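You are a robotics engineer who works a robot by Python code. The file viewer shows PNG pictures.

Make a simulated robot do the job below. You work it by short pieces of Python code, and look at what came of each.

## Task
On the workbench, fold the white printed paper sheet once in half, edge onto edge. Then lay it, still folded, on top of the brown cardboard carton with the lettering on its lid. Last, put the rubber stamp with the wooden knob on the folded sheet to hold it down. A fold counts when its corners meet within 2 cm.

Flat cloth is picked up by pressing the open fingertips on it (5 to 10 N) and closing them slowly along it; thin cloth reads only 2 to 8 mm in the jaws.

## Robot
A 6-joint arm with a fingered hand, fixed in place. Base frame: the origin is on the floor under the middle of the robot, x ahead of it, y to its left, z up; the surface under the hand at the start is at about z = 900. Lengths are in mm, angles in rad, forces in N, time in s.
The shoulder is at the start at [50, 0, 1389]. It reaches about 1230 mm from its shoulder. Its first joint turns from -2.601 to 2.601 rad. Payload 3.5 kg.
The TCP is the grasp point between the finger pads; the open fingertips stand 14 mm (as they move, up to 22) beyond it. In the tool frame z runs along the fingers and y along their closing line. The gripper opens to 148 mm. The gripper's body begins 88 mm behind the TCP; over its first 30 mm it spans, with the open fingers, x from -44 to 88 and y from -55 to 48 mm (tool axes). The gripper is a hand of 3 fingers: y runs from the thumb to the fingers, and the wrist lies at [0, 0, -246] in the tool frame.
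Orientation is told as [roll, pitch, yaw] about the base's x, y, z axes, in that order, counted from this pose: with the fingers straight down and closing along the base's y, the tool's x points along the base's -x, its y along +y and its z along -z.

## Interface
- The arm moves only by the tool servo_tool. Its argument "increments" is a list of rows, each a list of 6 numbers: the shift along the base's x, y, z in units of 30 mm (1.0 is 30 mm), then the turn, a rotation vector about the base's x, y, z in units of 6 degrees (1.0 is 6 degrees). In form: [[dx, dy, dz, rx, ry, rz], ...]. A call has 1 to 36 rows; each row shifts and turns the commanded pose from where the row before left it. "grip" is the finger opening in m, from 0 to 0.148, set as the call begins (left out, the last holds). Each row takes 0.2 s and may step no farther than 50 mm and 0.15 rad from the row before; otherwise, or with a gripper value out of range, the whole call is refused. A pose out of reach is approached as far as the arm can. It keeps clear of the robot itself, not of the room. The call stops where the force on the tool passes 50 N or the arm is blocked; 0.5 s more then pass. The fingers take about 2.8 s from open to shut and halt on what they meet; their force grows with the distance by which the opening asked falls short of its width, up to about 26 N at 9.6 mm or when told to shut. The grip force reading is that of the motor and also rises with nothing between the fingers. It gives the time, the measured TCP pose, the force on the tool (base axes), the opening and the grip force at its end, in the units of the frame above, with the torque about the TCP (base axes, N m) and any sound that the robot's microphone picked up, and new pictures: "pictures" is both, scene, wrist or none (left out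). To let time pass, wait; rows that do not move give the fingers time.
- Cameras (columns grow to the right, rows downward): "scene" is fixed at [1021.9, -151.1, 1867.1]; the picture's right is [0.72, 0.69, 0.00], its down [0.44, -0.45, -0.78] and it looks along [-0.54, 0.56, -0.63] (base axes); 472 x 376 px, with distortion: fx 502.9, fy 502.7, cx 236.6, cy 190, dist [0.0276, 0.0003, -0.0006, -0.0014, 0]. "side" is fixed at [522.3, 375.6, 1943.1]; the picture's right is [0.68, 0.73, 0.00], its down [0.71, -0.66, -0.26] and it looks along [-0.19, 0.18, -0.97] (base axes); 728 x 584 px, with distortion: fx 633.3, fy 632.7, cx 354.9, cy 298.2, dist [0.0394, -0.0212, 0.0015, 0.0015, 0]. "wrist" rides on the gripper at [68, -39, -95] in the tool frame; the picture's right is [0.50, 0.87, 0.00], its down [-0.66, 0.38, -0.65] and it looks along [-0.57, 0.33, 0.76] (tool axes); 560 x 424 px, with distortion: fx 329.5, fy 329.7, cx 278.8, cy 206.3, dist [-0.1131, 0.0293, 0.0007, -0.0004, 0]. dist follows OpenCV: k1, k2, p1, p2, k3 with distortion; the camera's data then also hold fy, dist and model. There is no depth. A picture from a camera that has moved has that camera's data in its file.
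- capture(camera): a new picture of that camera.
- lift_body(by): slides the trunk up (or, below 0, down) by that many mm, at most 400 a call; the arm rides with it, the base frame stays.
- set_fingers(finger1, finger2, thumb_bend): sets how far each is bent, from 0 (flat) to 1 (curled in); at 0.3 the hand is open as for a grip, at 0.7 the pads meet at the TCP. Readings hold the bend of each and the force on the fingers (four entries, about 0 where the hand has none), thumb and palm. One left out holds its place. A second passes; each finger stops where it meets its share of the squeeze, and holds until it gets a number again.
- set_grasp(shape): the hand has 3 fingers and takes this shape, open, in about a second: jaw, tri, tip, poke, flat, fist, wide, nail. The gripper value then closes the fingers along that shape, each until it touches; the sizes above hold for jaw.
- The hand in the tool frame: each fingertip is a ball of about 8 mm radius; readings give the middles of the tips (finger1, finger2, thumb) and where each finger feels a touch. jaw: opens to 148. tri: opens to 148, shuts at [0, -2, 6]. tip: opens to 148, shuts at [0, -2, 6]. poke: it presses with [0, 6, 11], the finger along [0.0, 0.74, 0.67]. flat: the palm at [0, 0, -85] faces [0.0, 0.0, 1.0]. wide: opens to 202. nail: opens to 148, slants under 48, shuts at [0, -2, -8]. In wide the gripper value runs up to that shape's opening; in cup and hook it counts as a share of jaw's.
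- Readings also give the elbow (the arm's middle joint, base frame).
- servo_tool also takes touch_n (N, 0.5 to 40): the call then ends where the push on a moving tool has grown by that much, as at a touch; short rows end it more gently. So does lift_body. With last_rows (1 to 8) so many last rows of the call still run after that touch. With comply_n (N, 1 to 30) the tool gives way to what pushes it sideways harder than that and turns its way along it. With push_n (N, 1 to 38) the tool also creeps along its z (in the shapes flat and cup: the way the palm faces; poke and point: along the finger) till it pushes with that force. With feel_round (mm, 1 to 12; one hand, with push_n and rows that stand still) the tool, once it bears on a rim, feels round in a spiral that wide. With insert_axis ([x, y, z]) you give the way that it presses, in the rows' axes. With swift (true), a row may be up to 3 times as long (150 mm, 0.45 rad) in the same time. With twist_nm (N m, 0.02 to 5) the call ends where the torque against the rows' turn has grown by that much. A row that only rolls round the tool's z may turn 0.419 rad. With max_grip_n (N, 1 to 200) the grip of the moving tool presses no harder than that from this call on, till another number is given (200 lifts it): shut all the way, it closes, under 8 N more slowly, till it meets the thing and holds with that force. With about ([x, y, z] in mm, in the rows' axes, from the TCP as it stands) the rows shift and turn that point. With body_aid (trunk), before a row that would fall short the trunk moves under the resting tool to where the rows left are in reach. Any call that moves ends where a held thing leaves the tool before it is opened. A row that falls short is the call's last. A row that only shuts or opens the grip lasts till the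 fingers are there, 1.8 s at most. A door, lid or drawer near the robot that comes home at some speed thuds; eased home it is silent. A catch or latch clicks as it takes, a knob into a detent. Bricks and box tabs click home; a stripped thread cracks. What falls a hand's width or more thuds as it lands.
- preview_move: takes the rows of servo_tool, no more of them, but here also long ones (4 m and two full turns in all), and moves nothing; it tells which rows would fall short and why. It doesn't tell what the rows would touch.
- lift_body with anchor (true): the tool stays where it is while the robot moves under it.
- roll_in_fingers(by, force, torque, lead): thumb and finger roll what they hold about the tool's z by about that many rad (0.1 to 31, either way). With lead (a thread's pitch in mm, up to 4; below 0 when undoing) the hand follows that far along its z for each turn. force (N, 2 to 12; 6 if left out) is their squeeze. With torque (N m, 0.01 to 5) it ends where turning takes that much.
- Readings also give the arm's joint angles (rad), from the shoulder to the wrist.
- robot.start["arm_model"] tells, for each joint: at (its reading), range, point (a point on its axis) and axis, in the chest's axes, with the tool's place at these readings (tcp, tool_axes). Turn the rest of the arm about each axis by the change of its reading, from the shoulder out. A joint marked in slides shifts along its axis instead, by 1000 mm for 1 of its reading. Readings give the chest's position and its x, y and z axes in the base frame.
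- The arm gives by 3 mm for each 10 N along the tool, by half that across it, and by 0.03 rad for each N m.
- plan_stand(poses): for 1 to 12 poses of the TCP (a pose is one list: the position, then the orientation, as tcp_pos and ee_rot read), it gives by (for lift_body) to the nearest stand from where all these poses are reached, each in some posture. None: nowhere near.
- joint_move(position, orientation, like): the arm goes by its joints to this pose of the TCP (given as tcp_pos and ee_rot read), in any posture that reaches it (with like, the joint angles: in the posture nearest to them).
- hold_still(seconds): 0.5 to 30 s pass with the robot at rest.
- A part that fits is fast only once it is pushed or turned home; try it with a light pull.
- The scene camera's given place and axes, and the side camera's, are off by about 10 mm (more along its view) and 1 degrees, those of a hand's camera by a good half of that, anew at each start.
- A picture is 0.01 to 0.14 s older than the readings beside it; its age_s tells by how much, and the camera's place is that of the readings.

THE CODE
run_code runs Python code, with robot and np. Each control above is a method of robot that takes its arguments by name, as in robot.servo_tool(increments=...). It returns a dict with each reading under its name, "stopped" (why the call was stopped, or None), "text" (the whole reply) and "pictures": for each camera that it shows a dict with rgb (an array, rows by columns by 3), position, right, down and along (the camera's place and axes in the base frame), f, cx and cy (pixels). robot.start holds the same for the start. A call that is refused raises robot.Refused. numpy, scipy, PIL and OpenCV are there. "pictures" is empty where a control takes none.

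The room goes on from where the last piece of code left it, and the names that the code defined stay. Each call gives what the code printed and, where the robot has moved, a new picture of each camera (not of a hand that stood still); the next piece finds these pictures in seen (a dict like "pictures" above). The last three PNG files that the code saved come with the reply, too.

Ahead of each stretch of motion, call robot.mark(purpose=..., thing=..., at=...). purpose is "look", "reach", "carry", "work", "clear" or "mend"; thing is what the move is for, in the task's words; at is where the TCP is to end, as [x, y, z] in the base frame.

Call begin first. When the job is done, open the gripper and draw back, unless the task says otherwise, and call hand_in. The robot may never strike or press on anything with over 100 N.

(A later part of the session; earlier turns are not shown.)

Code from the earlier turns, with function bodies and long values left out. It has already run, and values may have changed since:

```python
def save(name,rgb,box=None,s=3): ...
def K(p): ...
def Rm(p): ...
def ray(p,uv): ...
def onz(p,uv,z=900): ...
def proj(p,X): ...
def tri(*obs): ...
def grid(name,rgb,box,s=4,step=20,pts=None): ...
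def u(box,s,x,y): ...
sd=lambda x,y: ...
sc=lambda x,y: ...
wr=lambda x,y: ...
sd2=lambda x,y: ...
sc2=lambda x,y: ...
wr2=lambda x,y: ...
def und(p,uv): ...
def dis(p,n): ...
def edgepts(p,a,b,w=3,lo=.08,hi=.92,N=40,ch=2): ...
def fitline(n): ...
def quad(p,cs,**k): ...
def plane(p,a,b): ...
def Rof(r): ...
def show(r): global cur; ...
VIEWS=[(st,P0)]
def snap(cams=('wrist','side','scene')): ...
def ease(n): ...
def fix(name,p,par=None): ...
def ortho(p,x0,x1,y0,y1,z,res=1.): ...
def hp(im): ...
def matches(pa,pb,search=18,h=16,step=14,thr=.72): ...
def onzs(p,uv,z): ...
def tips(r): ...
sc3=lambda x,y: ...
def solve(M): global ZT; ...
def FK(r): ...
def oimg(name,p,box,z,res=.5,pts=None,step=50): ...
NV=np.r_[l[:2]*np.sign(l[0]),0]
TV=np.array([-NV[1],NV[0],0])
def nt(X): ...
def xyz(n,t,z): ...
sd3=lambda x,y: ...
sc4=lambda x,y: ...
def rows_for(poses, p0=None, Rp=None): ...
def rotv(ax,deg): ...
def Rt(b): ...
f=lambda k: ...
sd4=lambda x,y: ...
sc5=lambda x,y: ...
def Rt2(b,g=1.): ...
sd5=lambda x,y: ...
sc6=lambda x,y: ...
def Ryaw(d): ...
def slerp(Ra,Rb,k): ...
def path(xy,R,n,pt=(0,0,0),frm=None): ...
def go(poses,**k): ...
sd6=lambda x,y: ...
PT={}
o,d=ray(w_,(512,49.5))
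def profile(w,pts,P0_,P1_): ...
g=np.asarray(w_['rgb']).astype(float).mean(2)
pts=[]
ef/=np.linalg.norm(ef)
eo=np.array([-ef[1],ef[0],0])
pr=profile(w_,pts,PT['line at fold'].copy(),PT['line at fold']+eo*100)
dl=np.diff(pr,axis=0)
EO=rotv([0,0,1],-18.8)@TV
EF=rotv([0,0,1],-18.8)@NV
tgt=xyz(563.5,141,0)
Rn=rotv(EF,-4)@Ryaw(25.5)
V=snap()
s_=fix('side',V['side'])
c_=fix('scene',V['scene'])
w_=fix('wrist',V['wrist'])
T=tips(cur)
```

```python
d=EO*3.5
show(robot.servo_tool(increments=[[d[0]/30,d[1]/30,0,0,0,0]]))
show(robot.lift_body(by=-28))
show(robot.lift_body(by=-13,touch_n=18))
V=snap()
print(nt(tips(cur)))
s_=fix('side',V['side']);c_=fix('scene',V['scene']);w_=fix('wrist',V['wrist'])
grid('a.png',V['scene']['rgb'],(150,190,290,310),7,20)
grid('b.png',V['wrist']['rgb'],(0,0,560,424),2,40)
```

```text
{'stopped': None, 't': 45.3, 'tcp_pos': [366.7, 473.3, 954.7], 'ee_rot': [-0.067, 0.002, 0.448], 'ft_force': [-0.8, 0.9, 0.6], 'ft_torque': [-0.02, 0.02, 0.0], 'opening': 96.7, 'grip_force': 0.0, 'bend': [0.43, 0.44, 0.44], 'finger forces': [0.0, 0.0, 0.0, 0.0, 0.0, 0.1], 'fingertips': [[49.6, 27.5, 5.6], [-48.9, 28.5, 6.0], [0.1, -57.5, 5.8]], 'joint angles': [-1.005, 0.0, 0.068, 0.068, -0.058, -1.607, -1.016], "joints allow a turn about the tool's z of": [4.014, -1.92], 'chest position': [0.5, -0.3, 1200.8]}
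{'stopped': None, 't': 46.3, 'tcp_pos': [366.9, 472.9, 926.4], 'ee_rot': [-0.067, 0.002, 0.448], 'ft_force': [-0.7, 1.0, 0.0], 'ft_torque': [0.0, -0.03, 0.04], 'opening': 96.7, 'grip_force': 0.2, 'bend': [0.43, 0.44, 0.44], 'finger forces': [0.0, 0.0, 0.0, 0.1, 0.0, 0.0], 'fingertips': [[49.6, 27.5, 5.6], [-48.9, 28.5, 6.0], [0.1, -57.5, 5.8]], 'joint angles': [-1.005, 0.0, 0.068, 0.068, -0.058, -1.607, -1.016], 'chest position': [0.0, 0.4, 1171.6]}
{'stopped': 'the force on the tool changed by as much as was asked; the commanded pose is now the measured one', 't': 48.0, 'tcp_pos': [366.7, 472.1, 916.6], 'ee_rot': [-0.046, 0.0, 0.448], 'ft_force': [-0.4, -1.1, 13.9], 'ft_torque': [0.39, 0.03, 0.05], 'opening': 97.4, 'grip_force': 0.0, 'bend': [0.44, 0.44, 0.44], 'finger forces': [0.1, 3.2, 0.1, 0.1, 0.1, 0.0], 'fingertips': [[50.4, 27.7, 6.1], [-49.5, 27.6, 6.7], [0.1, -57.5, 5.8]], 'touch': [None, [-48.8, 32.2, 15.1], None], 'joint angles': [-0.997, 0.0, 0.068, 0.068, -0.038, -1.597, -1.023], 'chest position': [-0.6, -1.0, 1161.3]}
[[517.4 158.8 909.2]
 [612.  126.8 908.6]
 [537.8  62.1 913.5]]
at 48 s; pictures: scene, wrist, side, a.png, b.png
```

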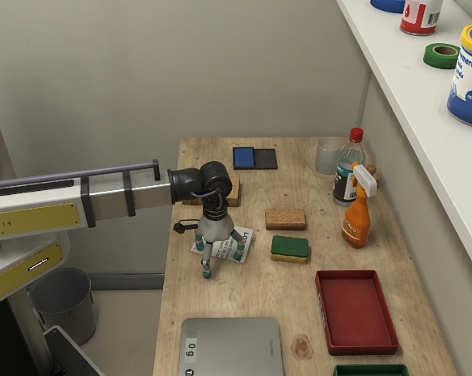

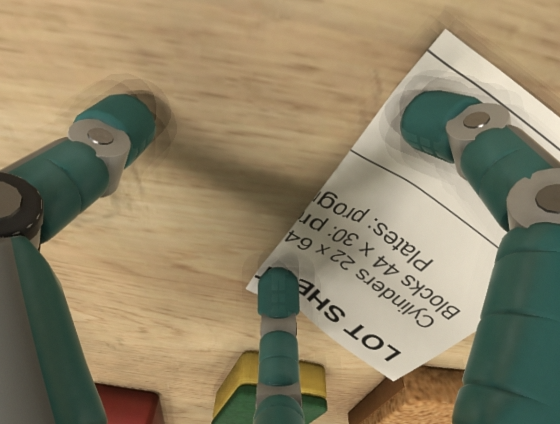

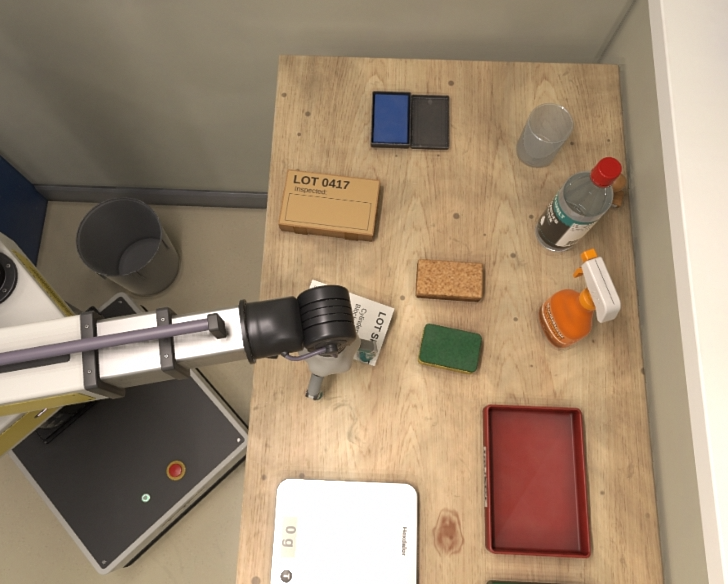

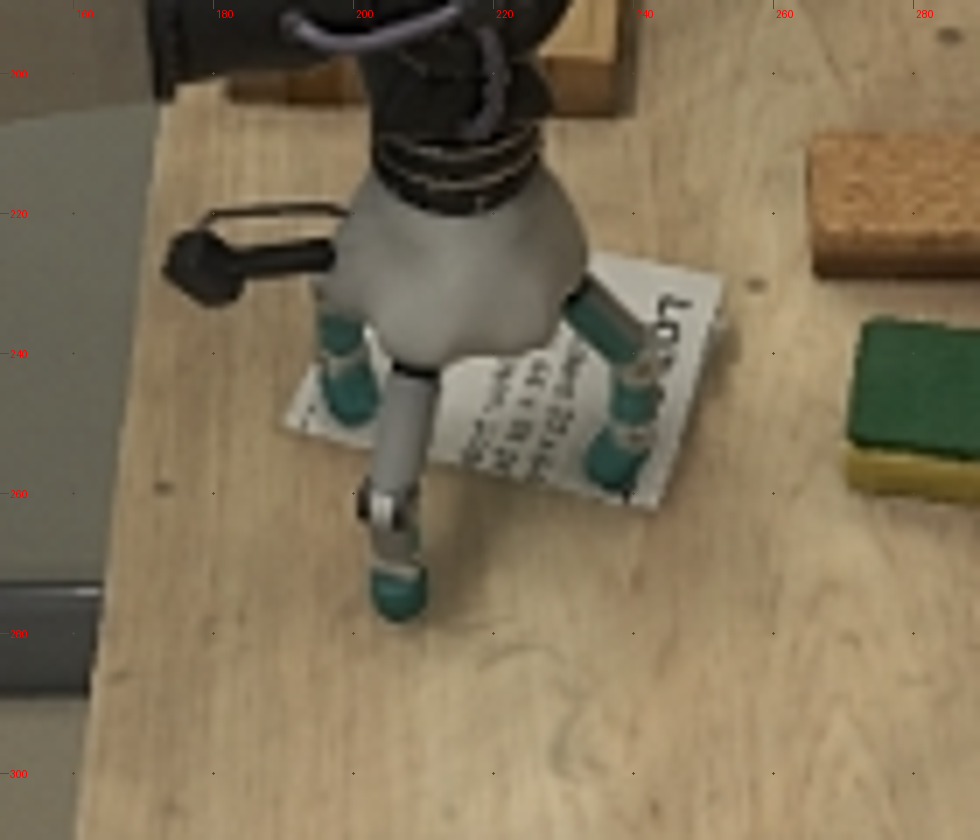

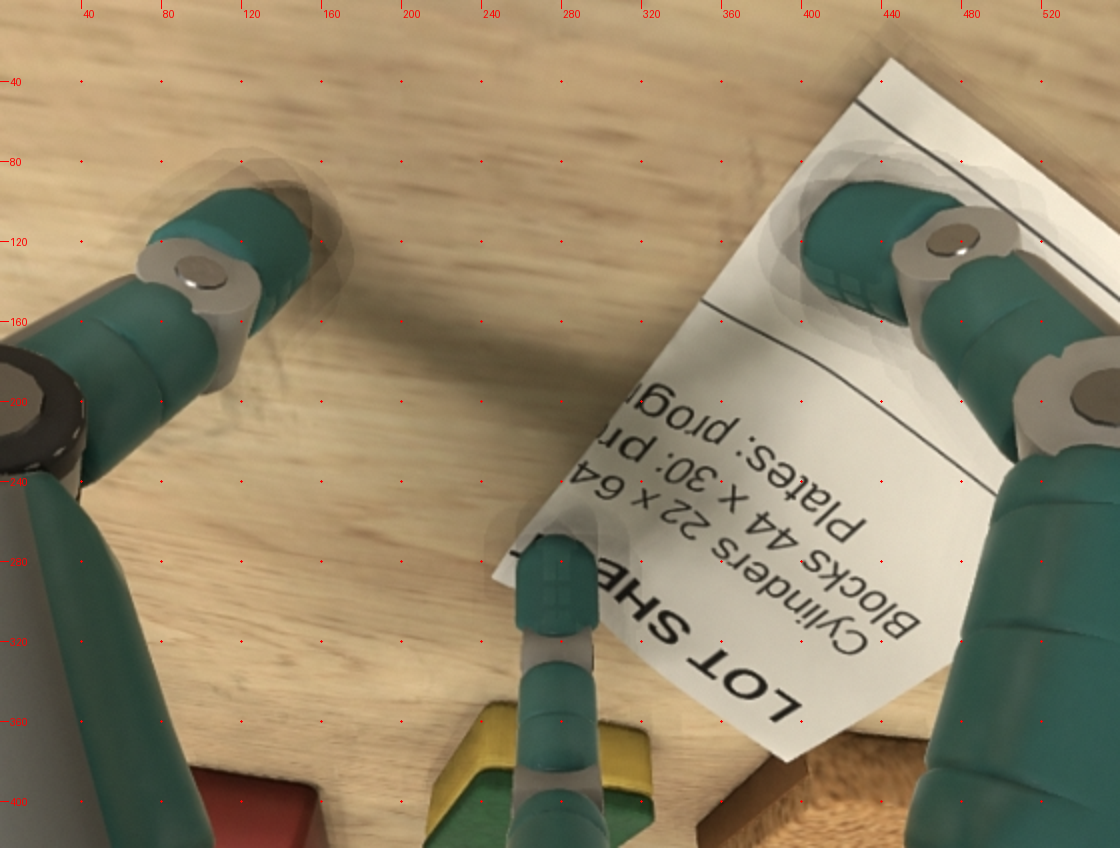

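```python
show(robot.lift_body(by=30))
V=snap()
print(nt(tips(cur)))
s_=fix('side',V['side']);c_=fix('scene',V['scene']);w_=fix('wrist',V['wrist'])
grid('a.png',V['scene']['rgb'],(150,190,290,310),7,20)
grid('b.png',V['wrist']['rgb'],(0,0,560,424),2,40)
grid('c.png',V['side']['rgb'],(260,270,420,410),6,20)
```

```text
{'stopped': None, 't': 49.0, 'tcp_pos': [366.0, 473.3, 946.7], 'ee_rot': [-0.058, 0.004, 0.447], 'ft_force': [-0.4, 0.0, 0.2], 'ft_torque': [0.01, -0.01, -0.01], 'opening': 97.5, 'grip_force': 0.0, 'bend': [0.44, 0.44, 0.44], 'finger forces': [0.1, 0.0, 0.0, 0.0, 0.0, 0.0], 'fingertips': [[49.2, 28.9, 5.8], [-49.2, 28.7, 5.6], [0.1, -57.5, 5.8]], 'joint angles': [-1.0, 0.0, 0.068, 0.068, -0.047, -1.604, -1.019], 'chest position': [-0.5, 0.4, 1189.9]}
[[519.2 160.9 939.4]
 [612.4 129.2 939.2]
 [538.1  63.5 944.2]]
at 49 s; pictures: scene, wrist, side, a.png, b.png, c.png
```

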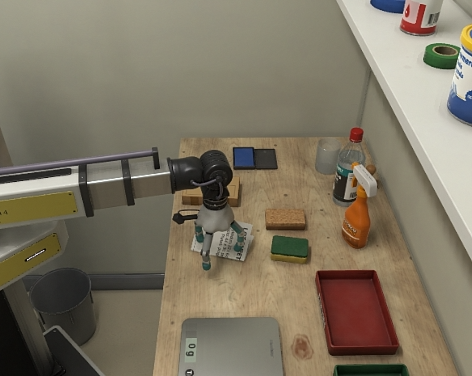

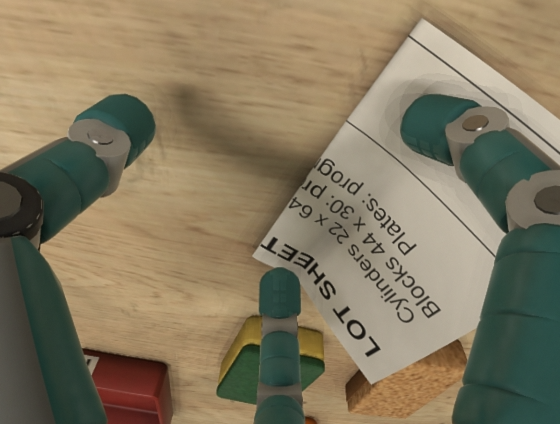

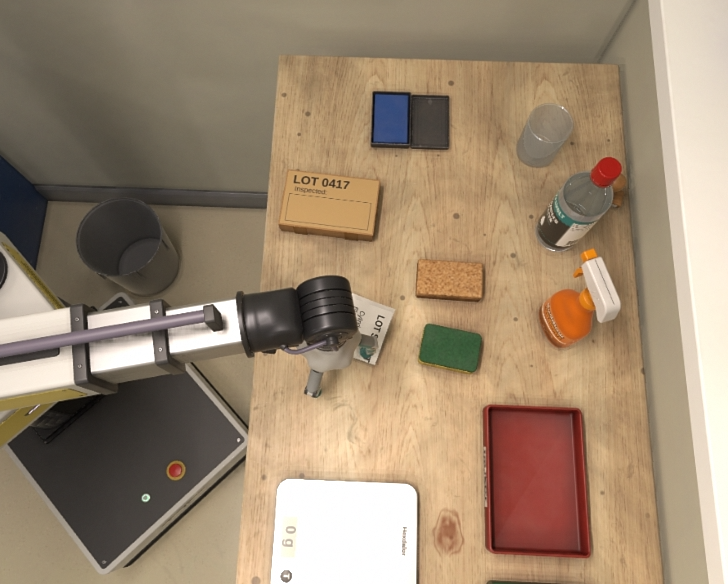

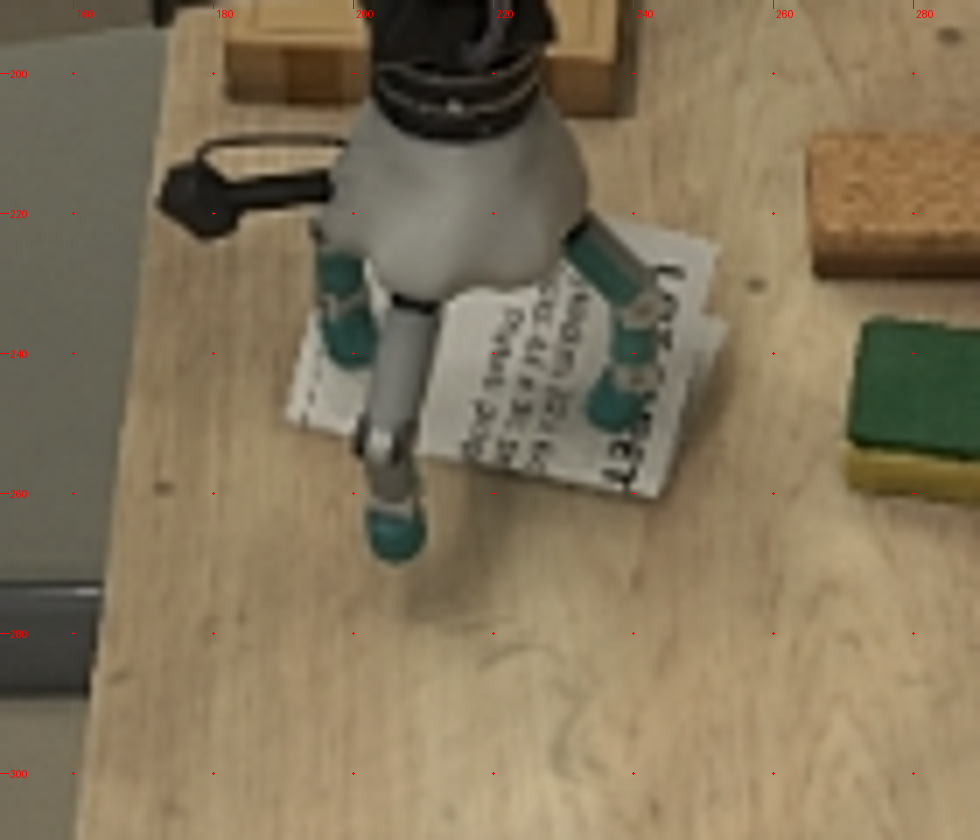

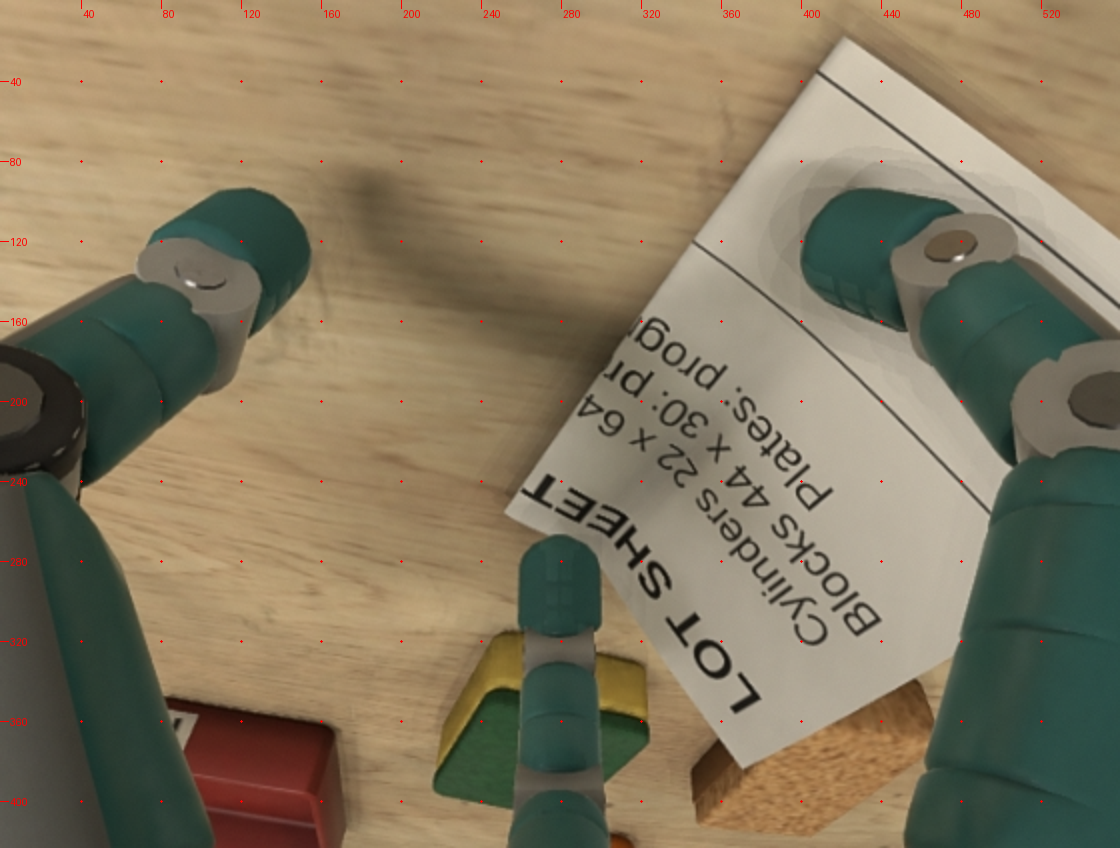

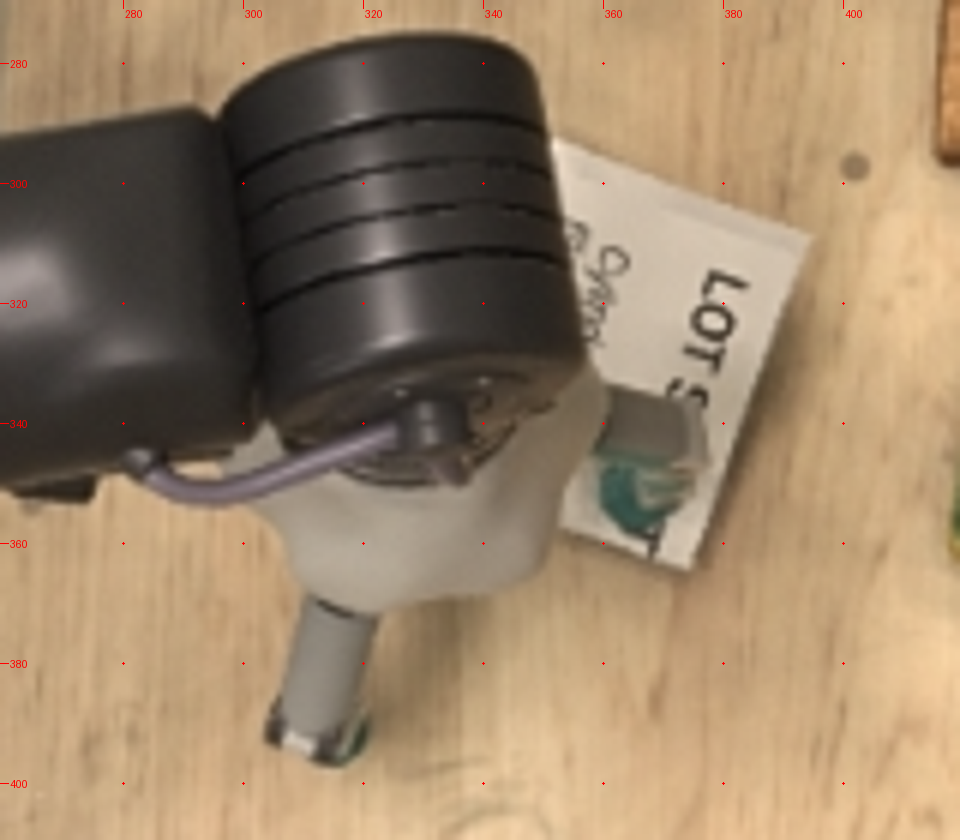

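```python
def cams(i):
    V=VIEWS[i][1]; return fix('side',V['side']),fix('scene',V['scene']),fix('wrist',V['wrist'])
def trace(w,a,b,n=16,h=7):
    g=np.asarray(w['rgb']).astype(float).mean(2); out=[]
    xs=[p[0] for p in a]; ys=[p[1] for p in a]
    for x in np.linspace(xs[0]+3,xs[-1]-2,n).astype(int):
        y0=int(round(np.interp(x,xs,ys))); col=g[y0-h:y0+h+1,x]; wg=np.clip(np.median(col)-col-10,0,None); out.append((x,y0-h+(wg*np.arange(2*h+1)).sum()/max(wg.sum(),1e-6)))
    return out
for i,cf,wf,ff,wff,line in [(-3,(703,232),(353.5,396.5),(656,497),(259,249.5),[(351,119),(385,146),(430,201),(487,279)]),(-2,(724,276),(393.5,381),(656,510),(245.5,288.5),[(350,149.5),(405,179),(450,210),(497,247)]),(-1,(718,245),(371.5,384),(656,497),(252,255),[(346,120),(395,154),(440,199),(494,256)])]:
    s_,c_,w_=cams(i)
    print('corner',nt(tri((c_,sc6(*cf)),(w_,wf))[0]),'fold far',nt(tri((c_,sc6(*ff)),(w_,wff))[0]))
    P0_=onz(w_,line[0],903 if i!=-2 else 902)
    pr=profile(w_,trace(w_,line,None),P0_.copy(),P0_+EO*100); dl=np.diff(pr,axis=0)
    print(np.c_[pr[1:],np.degrees(np.arctan2(dl[:,1],dl[:,0]))].T)
```

```text
corner [650.  173.9 982.6] fold far [632.  113.5 906.7]
[[ 6.  10.6 14.9 18.6 22.3 25.7 29.  31.7 34.5 37.2 39.7 41.8 44.1 46.3
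  48.4]
 [ 5.6  9.1 13.8 17.9 23.3 29.1 34.6 39.7 45.3 50.9 56.3 61.  66.1 70.9
  75.6]
 [46.4 36.9 47.9 48.4 54.8 59.7 59.2 62.2 63.3 64.4 65.5 65.4 66.1 65.6
  66.1]]
corner [661.1 206.6 930.7] fold far [632.2 113.5 900. ]
[[ 5.6 10.  15.1 19.9 25.4 30.3 35.7 40.4 45.6 50.4 55.8 60.7 66.2 71.3
  76.9]
 [ 2.4  2.   1.5  1.   0.4  0.4  1.1  2.3  3.9  5.1  6.7  8.3 10.  11.5
  13.4]
 [23.  -5.6 -5.7 -5.  -6.9 -0.   7.8 15.  16.5 14.5 16.  17.9 17.3 17.1
  18.2]]
corner [657.  190.6 962.4] fold far [631.8 114.9 904.4]
[[ 6.2 11.4 16.  21.1 25.7 30.4 34.4 38.9 42.7 46.9 50.5 54.5 57.9 61.7
  65.4]
 [ 5.4  7.   9.  11.6 13.7 17.  20.5 24.3 27.9 31.9 35.6 39.6 43.3 47.3
  51.1]
 [45.8 17.6 22.8 27.5 24.2 34.9 41.3 40.8 43.  43.8 45.7 45.  46.8 46.7
  46. ]]
at 49 s; pictures: none, as the robot has not moved
```

```python
FC=xyz(561.7,138.7,0)
def press(r_,inside=5,fn=18,hold=1.0,up=16,n=6,along=0):
    op=(2*r_-16)/1000
    go(path(FC+EO*inside+EF*along,Rn,n,pt=(0,r_/2,6)),grip=op)
    zt=min(tips(cur)[:2,2]); 
    if zt>921: show(robot.lift_body(by=round(916-zt,1)))
    show(robot.lift_body(by=-13,touch_n=fn))
    show(robot.hold_still(seconds=hold)); print(nt(tips(cur)))
    snap()
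    show(robot.lift_body(by=up))
robot.mark(purpose='work',thing='white printed paper sheet',at=[360,482,916])
press(29)
V=snap(); s_,c_,w_=cams(-1)
grid('a.png',V['scene']['rgb'],(150,190,290,310),7,20)
grid('b.png',V['wrist']['rgb'],(0,0,560,424),2,40)
grid('c.png',VIEWS[-2][1]['wrist']['rgb'],(0,0,560,424),2,40)
```

```text
{'stopped': None, 't': 50.7, 'tcp_pos': [360.3, 482.4, 946.4], 'ee_rot': [-0.076, -0.001, 0.447], 'ft_force': [0.8, -0.7, -0.2], 'ft_torque': [-0.02, -0.04, 0.05], 'opening': 41.2, 'grip_force': 0.1, 'bend': [0.6, 0.6, 0.59], 'finger forces': [0.0, 0.1, 0.0, 0.0, 0.0, 0.0], 'fingertips': [[23.2, 12.8, 5.3], [-23.6, 12.6, 5.2], [0.3, -28.3, 5.0]], 'joint angles': [-1.028, 0.0, 0.072, 0.072, -0.065, -1.611, -0.991], "joints allow a turn about the tool's z of": [4.014, -1.92], 'chest position': [-0.5, 0.4, 1190.0]}
{'stopped': None, 't': 51.6, 'tcp_pos': [360.1, 483.1, 922.4], 'ee_rot': [-0.076, -0.001, 0.447], 'ft_force': [-0.9, 0.0, 0.6], 'ft_torque': [0.0, -0.03, 0.01], 'opening': 41.9, 'grip_force': 0.2, 'bend': [0.59, 0.59, 0.59], 'finger forces': [0.0, 0.0, 0.0, 0.0, 0.1, 0.0], 'fingertips': [[24.7, 14.5, 6.1], [-24.3, 13.8, 6.6], [-0.5, -29.1, 6.5]], 'joint angles': [-1.028, 0.0, 0.072, 0.072, -0.065, -1.611, -0.991], 'chest position': [-1.3, -0.2, 1167.9]}
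{'stopped': 'the force on the tool changed by as much as was asked; the commanded pose is now the measured one', 't': 53.0, 'tcp_pos': [359.7, 484.0, 915.6], 'ee_rot': [-0.067, -0.003, 0.447], 'ft_force': [0.0, 1.1, 20.9], 'ft_torque': [0.3, 0.09, -0.04], 'opening': 42.8, 'grip_force': 0.0, 'bend': [0.59, 0.59, 0.59], 'finger forces': [1.1, 6.1, 0.0, 0.0, 0.1, 0.0], 'fingertips': [[25.3, 14.6, 4.6], [-25.8, 13.2, 4.6], [-0.5, -29.1, 6.5]], 'touch': [[20.7, 17.8, 13.4], [-22.5, 17.0, 13.4], None], 'joint angles': [-1.026, 0.0, 0.072, 0.072, -0.058, -1.604, -0.991], 'chest position': [-0.3, -1.4, 1159.6]}
{'stopped': None, 't': 54.0, 'tcp_pos': [359.3, 483.6, 915.9], 'ee_rot': [-0.062, -0.001, 0.443], 'ft_force': [0.8, 0.2, 31.7], 'mean force': [-0.01, 0.71, 28.37], 'ft_torque': [0.36, 0.27, -0.04], 'opening': 41.8, 'grip_force': 0.1, 'bend': [0.59, 0.59, 0.59], 'finger forces': [3.4, 7.5, 0.0, 0.0, 0.1, 0.0], 'fingertips': [[24.3, 13.7, 5.7], [-26.0, 12.9, 5.7], [-0.5, -29.1, 6.5]], 'touch': [[21.5, 16.7, 15.4], [-22.6, 16.0, 14.7], None], 'joint angles': [-1.025, 0.0, 0.072, 0.072, -0.051, -1.604, -0.993], 'chest position': [-0.5, -1.9, 1159.7]}
[[540.4 150.6 909.3]
 [587.8 133.6 909.4]
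 [550.  102.1 911.2]]
{'stopped': None, 't': 55.0, 'tcp_pos': [359.2, 484.0, 930.8], 'ee_rot': [-0.075, -0.003, 0.448], 'ft_force': [0.6, -0.1, 0.3], 'ft_torque': [-0.02, 0.05, -0.05], 'opening': 40.6, 'grip_force': 0.1, 'bend': [0.58, 0.58, 0.59], 'finger forces': [0.0, 0.0, 0.0, 0.0, 0.1, 0.0], 'fingertips': [[25.0, 14.7, 6.8], [-25.3, 15.3, 7.1], [-0.5, -29.1, 6.5]], 'joint angles': [-1.03, 0.0, 0.072, 0.072, -0.065, -1.611, -0.99], 'chest position': [0.5, 0.3, 1176.0]}
at 55 s; pictures: scene, wrist, side, a.png, b.png, c.png
```

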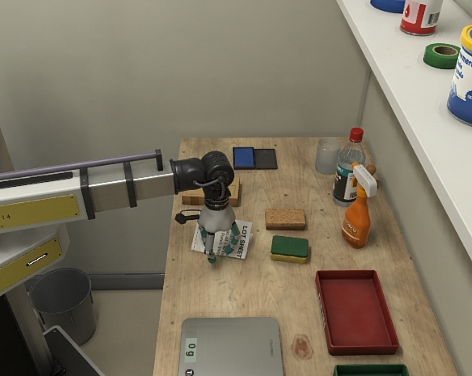

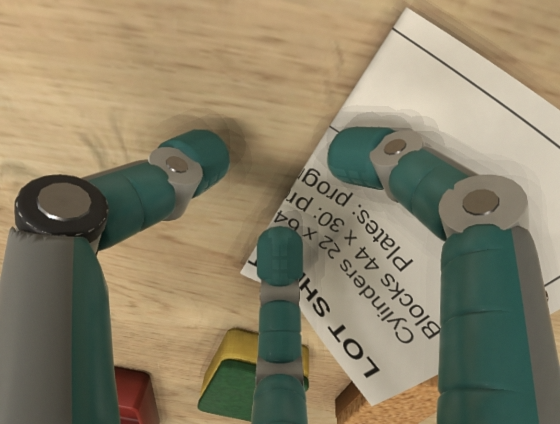

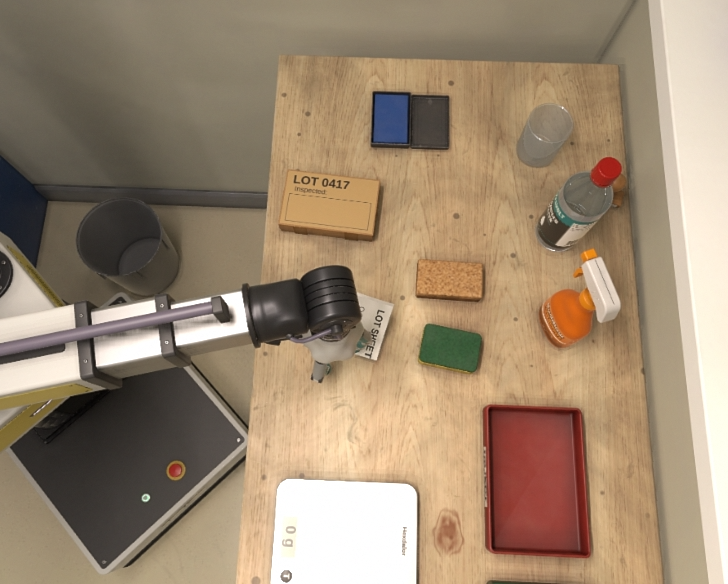

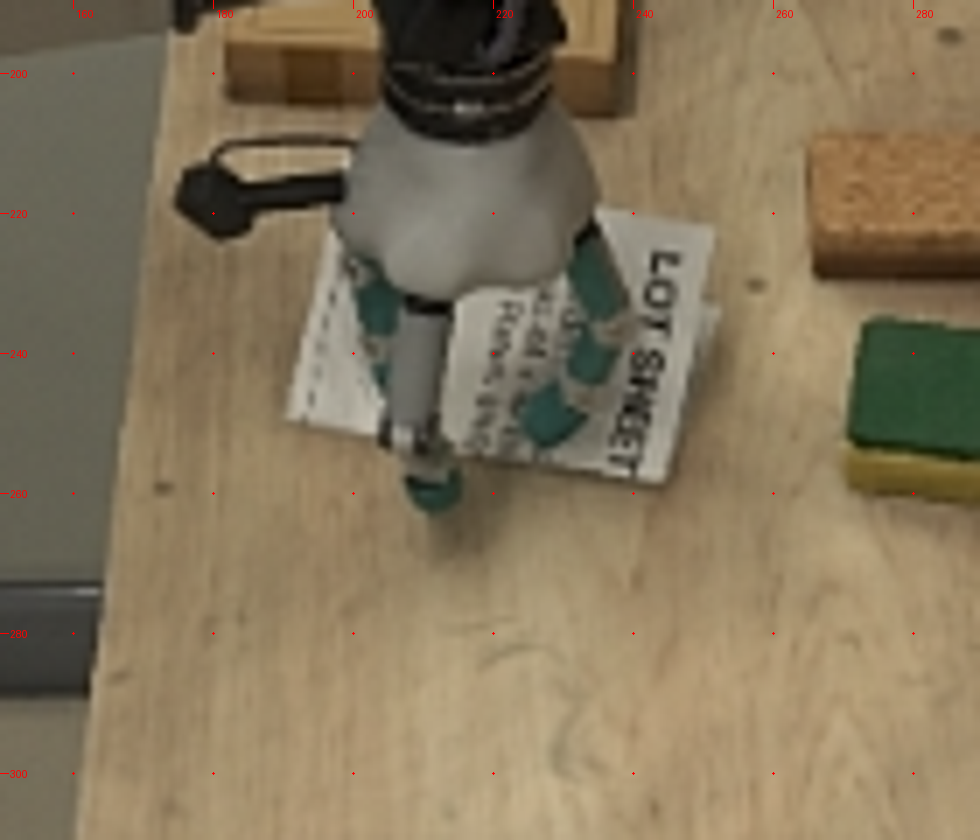

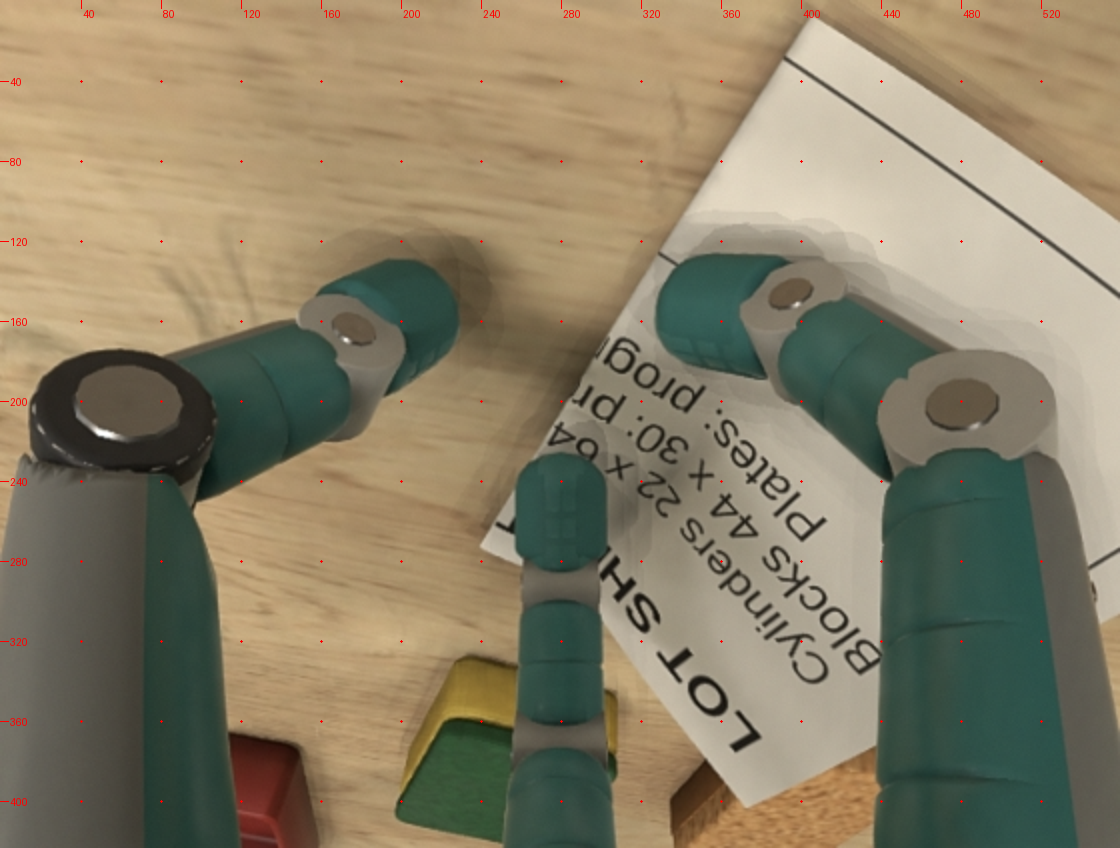

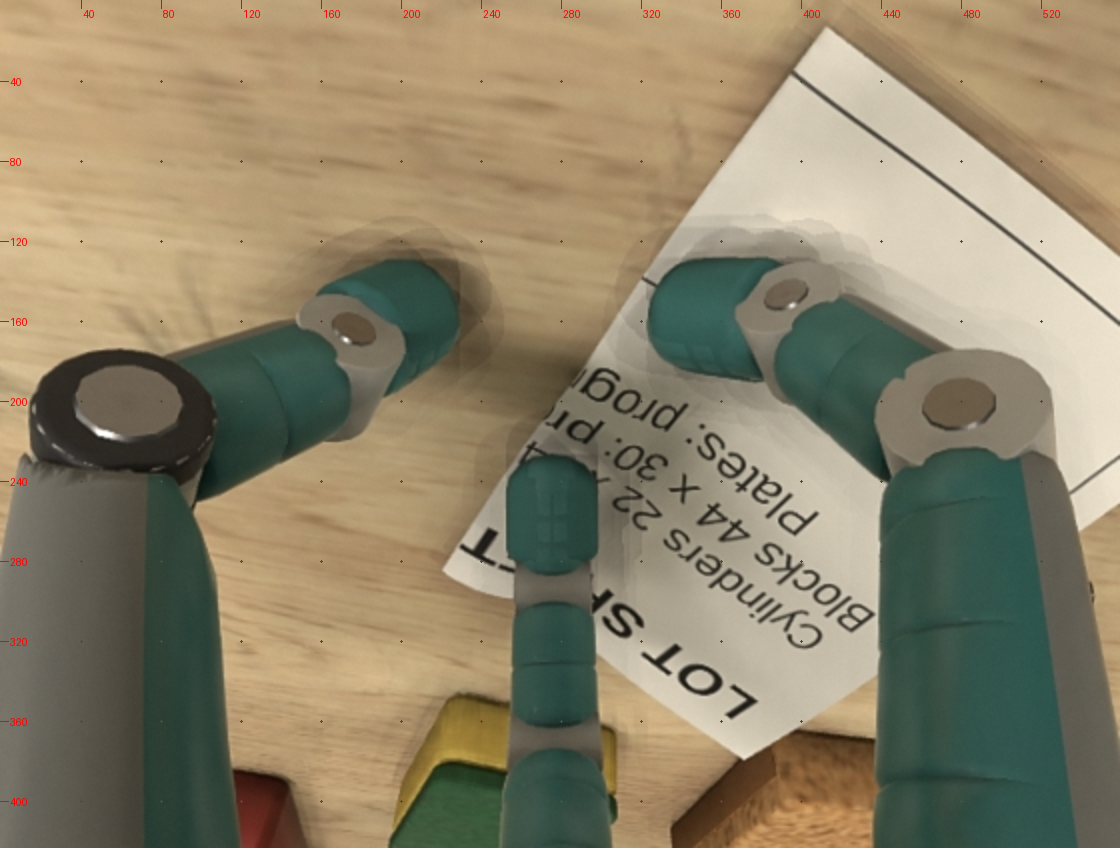

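```python
s_,c_,w_=cams(-1)
print('corner',nt(tri((c_,sc6(714,226)),(w_,(374,403)))[0]),'fold far',nt(tri((c_,sc6(666,483)),(w_,(240,273)))[0]),'fold near',nt(tri((c_,sc6(286,419)),(w_,(406.5,8)))[0]))
# time series of the free sheet: does it creep?
for i in range(3):
    import time; time.sleep(1)
    p=robot.capture(camera='wrist'); print(p.get('t'), np.abs(np.asarray(p['pictures']['wrist']['rgb']).astype(float)-np.asarray(w_['rgb'])).mean())
grid('a.png',p['pictures']['wrist']['rgb'],(200,200,500,424),4,20)
```

```text
corner [656.2 202.5 959.3] fold far [635.8 121.9 904.5] fold near [492.6 160.7 901.4]
None 9.979815251572328
None 3.9231244384546273
None 12.337547731356693
at 55 s; pictures: a.png
```

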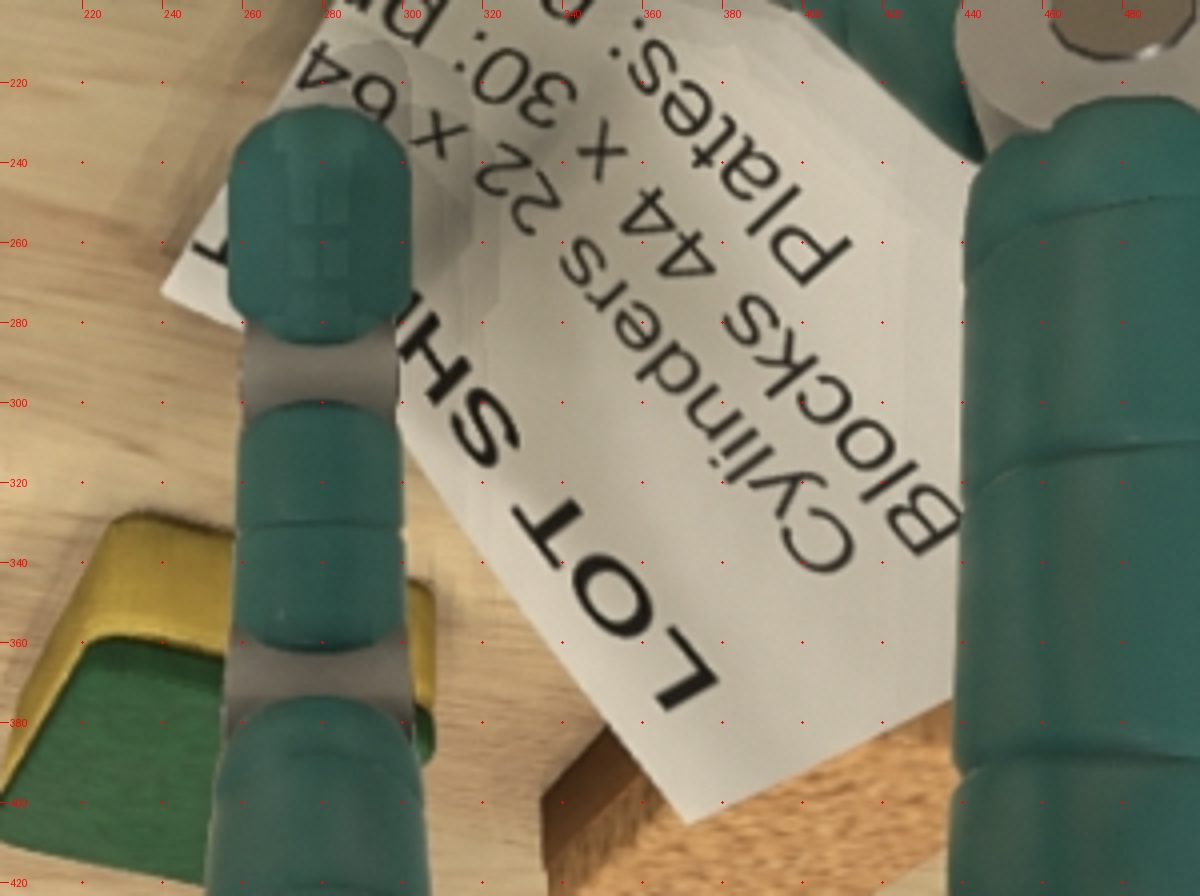

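```python
def setfold(near,far):
    global FC,EF,EO,Rn
    a=xyz(*near,0);b=xyz(*far,0); FC=(a+b)/2; EF=(b-a)/np.linalg.norm(b-a); EO=np.array([-EF[1],EF[0],0])
    Rn=rotv(EF,-4)@Ryaw(np.degrees(np.arctan2(EF[1],EF[0])))
setfold((492.6,160.7),(635.8,121.9))
robot.mark(purpose='work',thing='white printed paper sheet',at=[372,467,917])
press(75,n=9,hold=0.5,fn=16)
V=snap(); s_,c_,w_=cams(-1)
grid('a.png',V['scene']['rgb'],(150,190,290,310),7,20)
grid('b.png',V['wrist']['rgb'],(0,0,560,424),2,40)
grid('c.png',VIEWS[-2][1]['wrist']['rgb'],(0,0,560,424),2,40)
```

```text
{'stopped': None, 't': 57.3, 'tcp_pos': [371.0, 468.7, 930.3], 'ee_rot': [-0.069, 0.002, 0.504], 'ft_force': [-0.4, -1.3, -0.2], 'ft_torque': [0.03, -0.02, -0.01], 'opening': 135.4, 'grip_force': 0.0, 'bend': [0.34, 0.34, 0.34], 'finger forces': [0.0, 0.0, 0.0, 0.1, 0.1, 0.0], 'fingertips': [[65.1, 37.0, 5.7], [-64.7, 37.4, 6.7], [0.8, -74.7, 6.2]], 'joint angles': [-0.995, 0.0, 0.068, 0.068, -0.059, -1.604, -1.082], "joints allow a turn about the tool's z of": [4.014, -1.92], 'chest position': [0.6, 0.3, 1176.0]}
{'stopped': None, 't': 58.7, 'tcp_pos': [371.7, 467.2, 917.9], 'ee_rot': [-0.069, 0.002, 0.504], 'ft_force': [-0.2, -0.4, 1.0], 'ft_torque': [0.02, -0.01, 0.01], 'opening': 135.4, 'grip_force': 0.0, 'bend': [0.34, 0.34, 0.34], 'finger forces': [0.0, 0.0, 0.0, 0.0, 0.0, 0.0], 'fingertips': [[65.1, 37.0, 5.7], [-64.7, 37.4, 6.7], [0.8, -74.7, 6.2]], 'joint angles': [-0.995, 0.0, 0.068, 0.068, -0.059, -1.604, -1.08], 'chest position': [0.3, 0.5, 1162.4]}
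{'stopped': None, 't': 59.3, 'tcp_pos': [371.6, 467.2, 918.0], 'ee_rot': [-0.069, 0.002, 0.504], 'ft_force': [0.2, -0.4, -0.1], 'mean force': [-0.01, 0.12, 0.24], 'ft_torque': [0.0, -0.03, 0.03], 'opening': 135.4, 'grip_force': 0.0, 'bend': [0.34, 0.34, 0.34], 'finger forces': [0.0, 0.1, 0.0, 0.0, 0.0, 0.0], 'fingertips': [[65.1, 37.0, 5.7], [-64.7, 37.4, 6.7], [0.8, -74.7, 6.2]], 'joint angles': [-0.995, 0.0, 0.068, 0.068, -0.059, -1.604, -1.08], 'chest position': [0.3, 0.5, 1162.5]}
[[503.4 162.4 909.9]
 [628.6 128.2 908.6]
 [535.8  37.8 917. ]]
{'stopped': None, 't': 60.2, 'tcp_pos': [372.0, 468.6, 933.3], 'ee_rot': [-0.069, 0.002, 0.504], 'ft_force': [-0.9, 0.1, 0.0], 'ft_torque': [0.06, -0.01, 0.02], 'opening': 135.4, 'grip_force': 0.0, 'bend': [0.34, 0.34, 0.34], 'finger forces': [0.1, 0.1, 0.0, 0.1, 0.1, 0.0], 'fingertips': [[65.1, 37.0, 5.7], [-64.7, 37.4, 6.7], [0.8, -74.7, 6.2]], 'joint angles': [-0.995, 0.0, 0.068, 0.068, -0.059, -1.604, -1.08], 'chest position': [0.8, 0.2, 1179.0]}
at 60 s; pictures: scene, wrist, side, a.png, b.png, c.png
```

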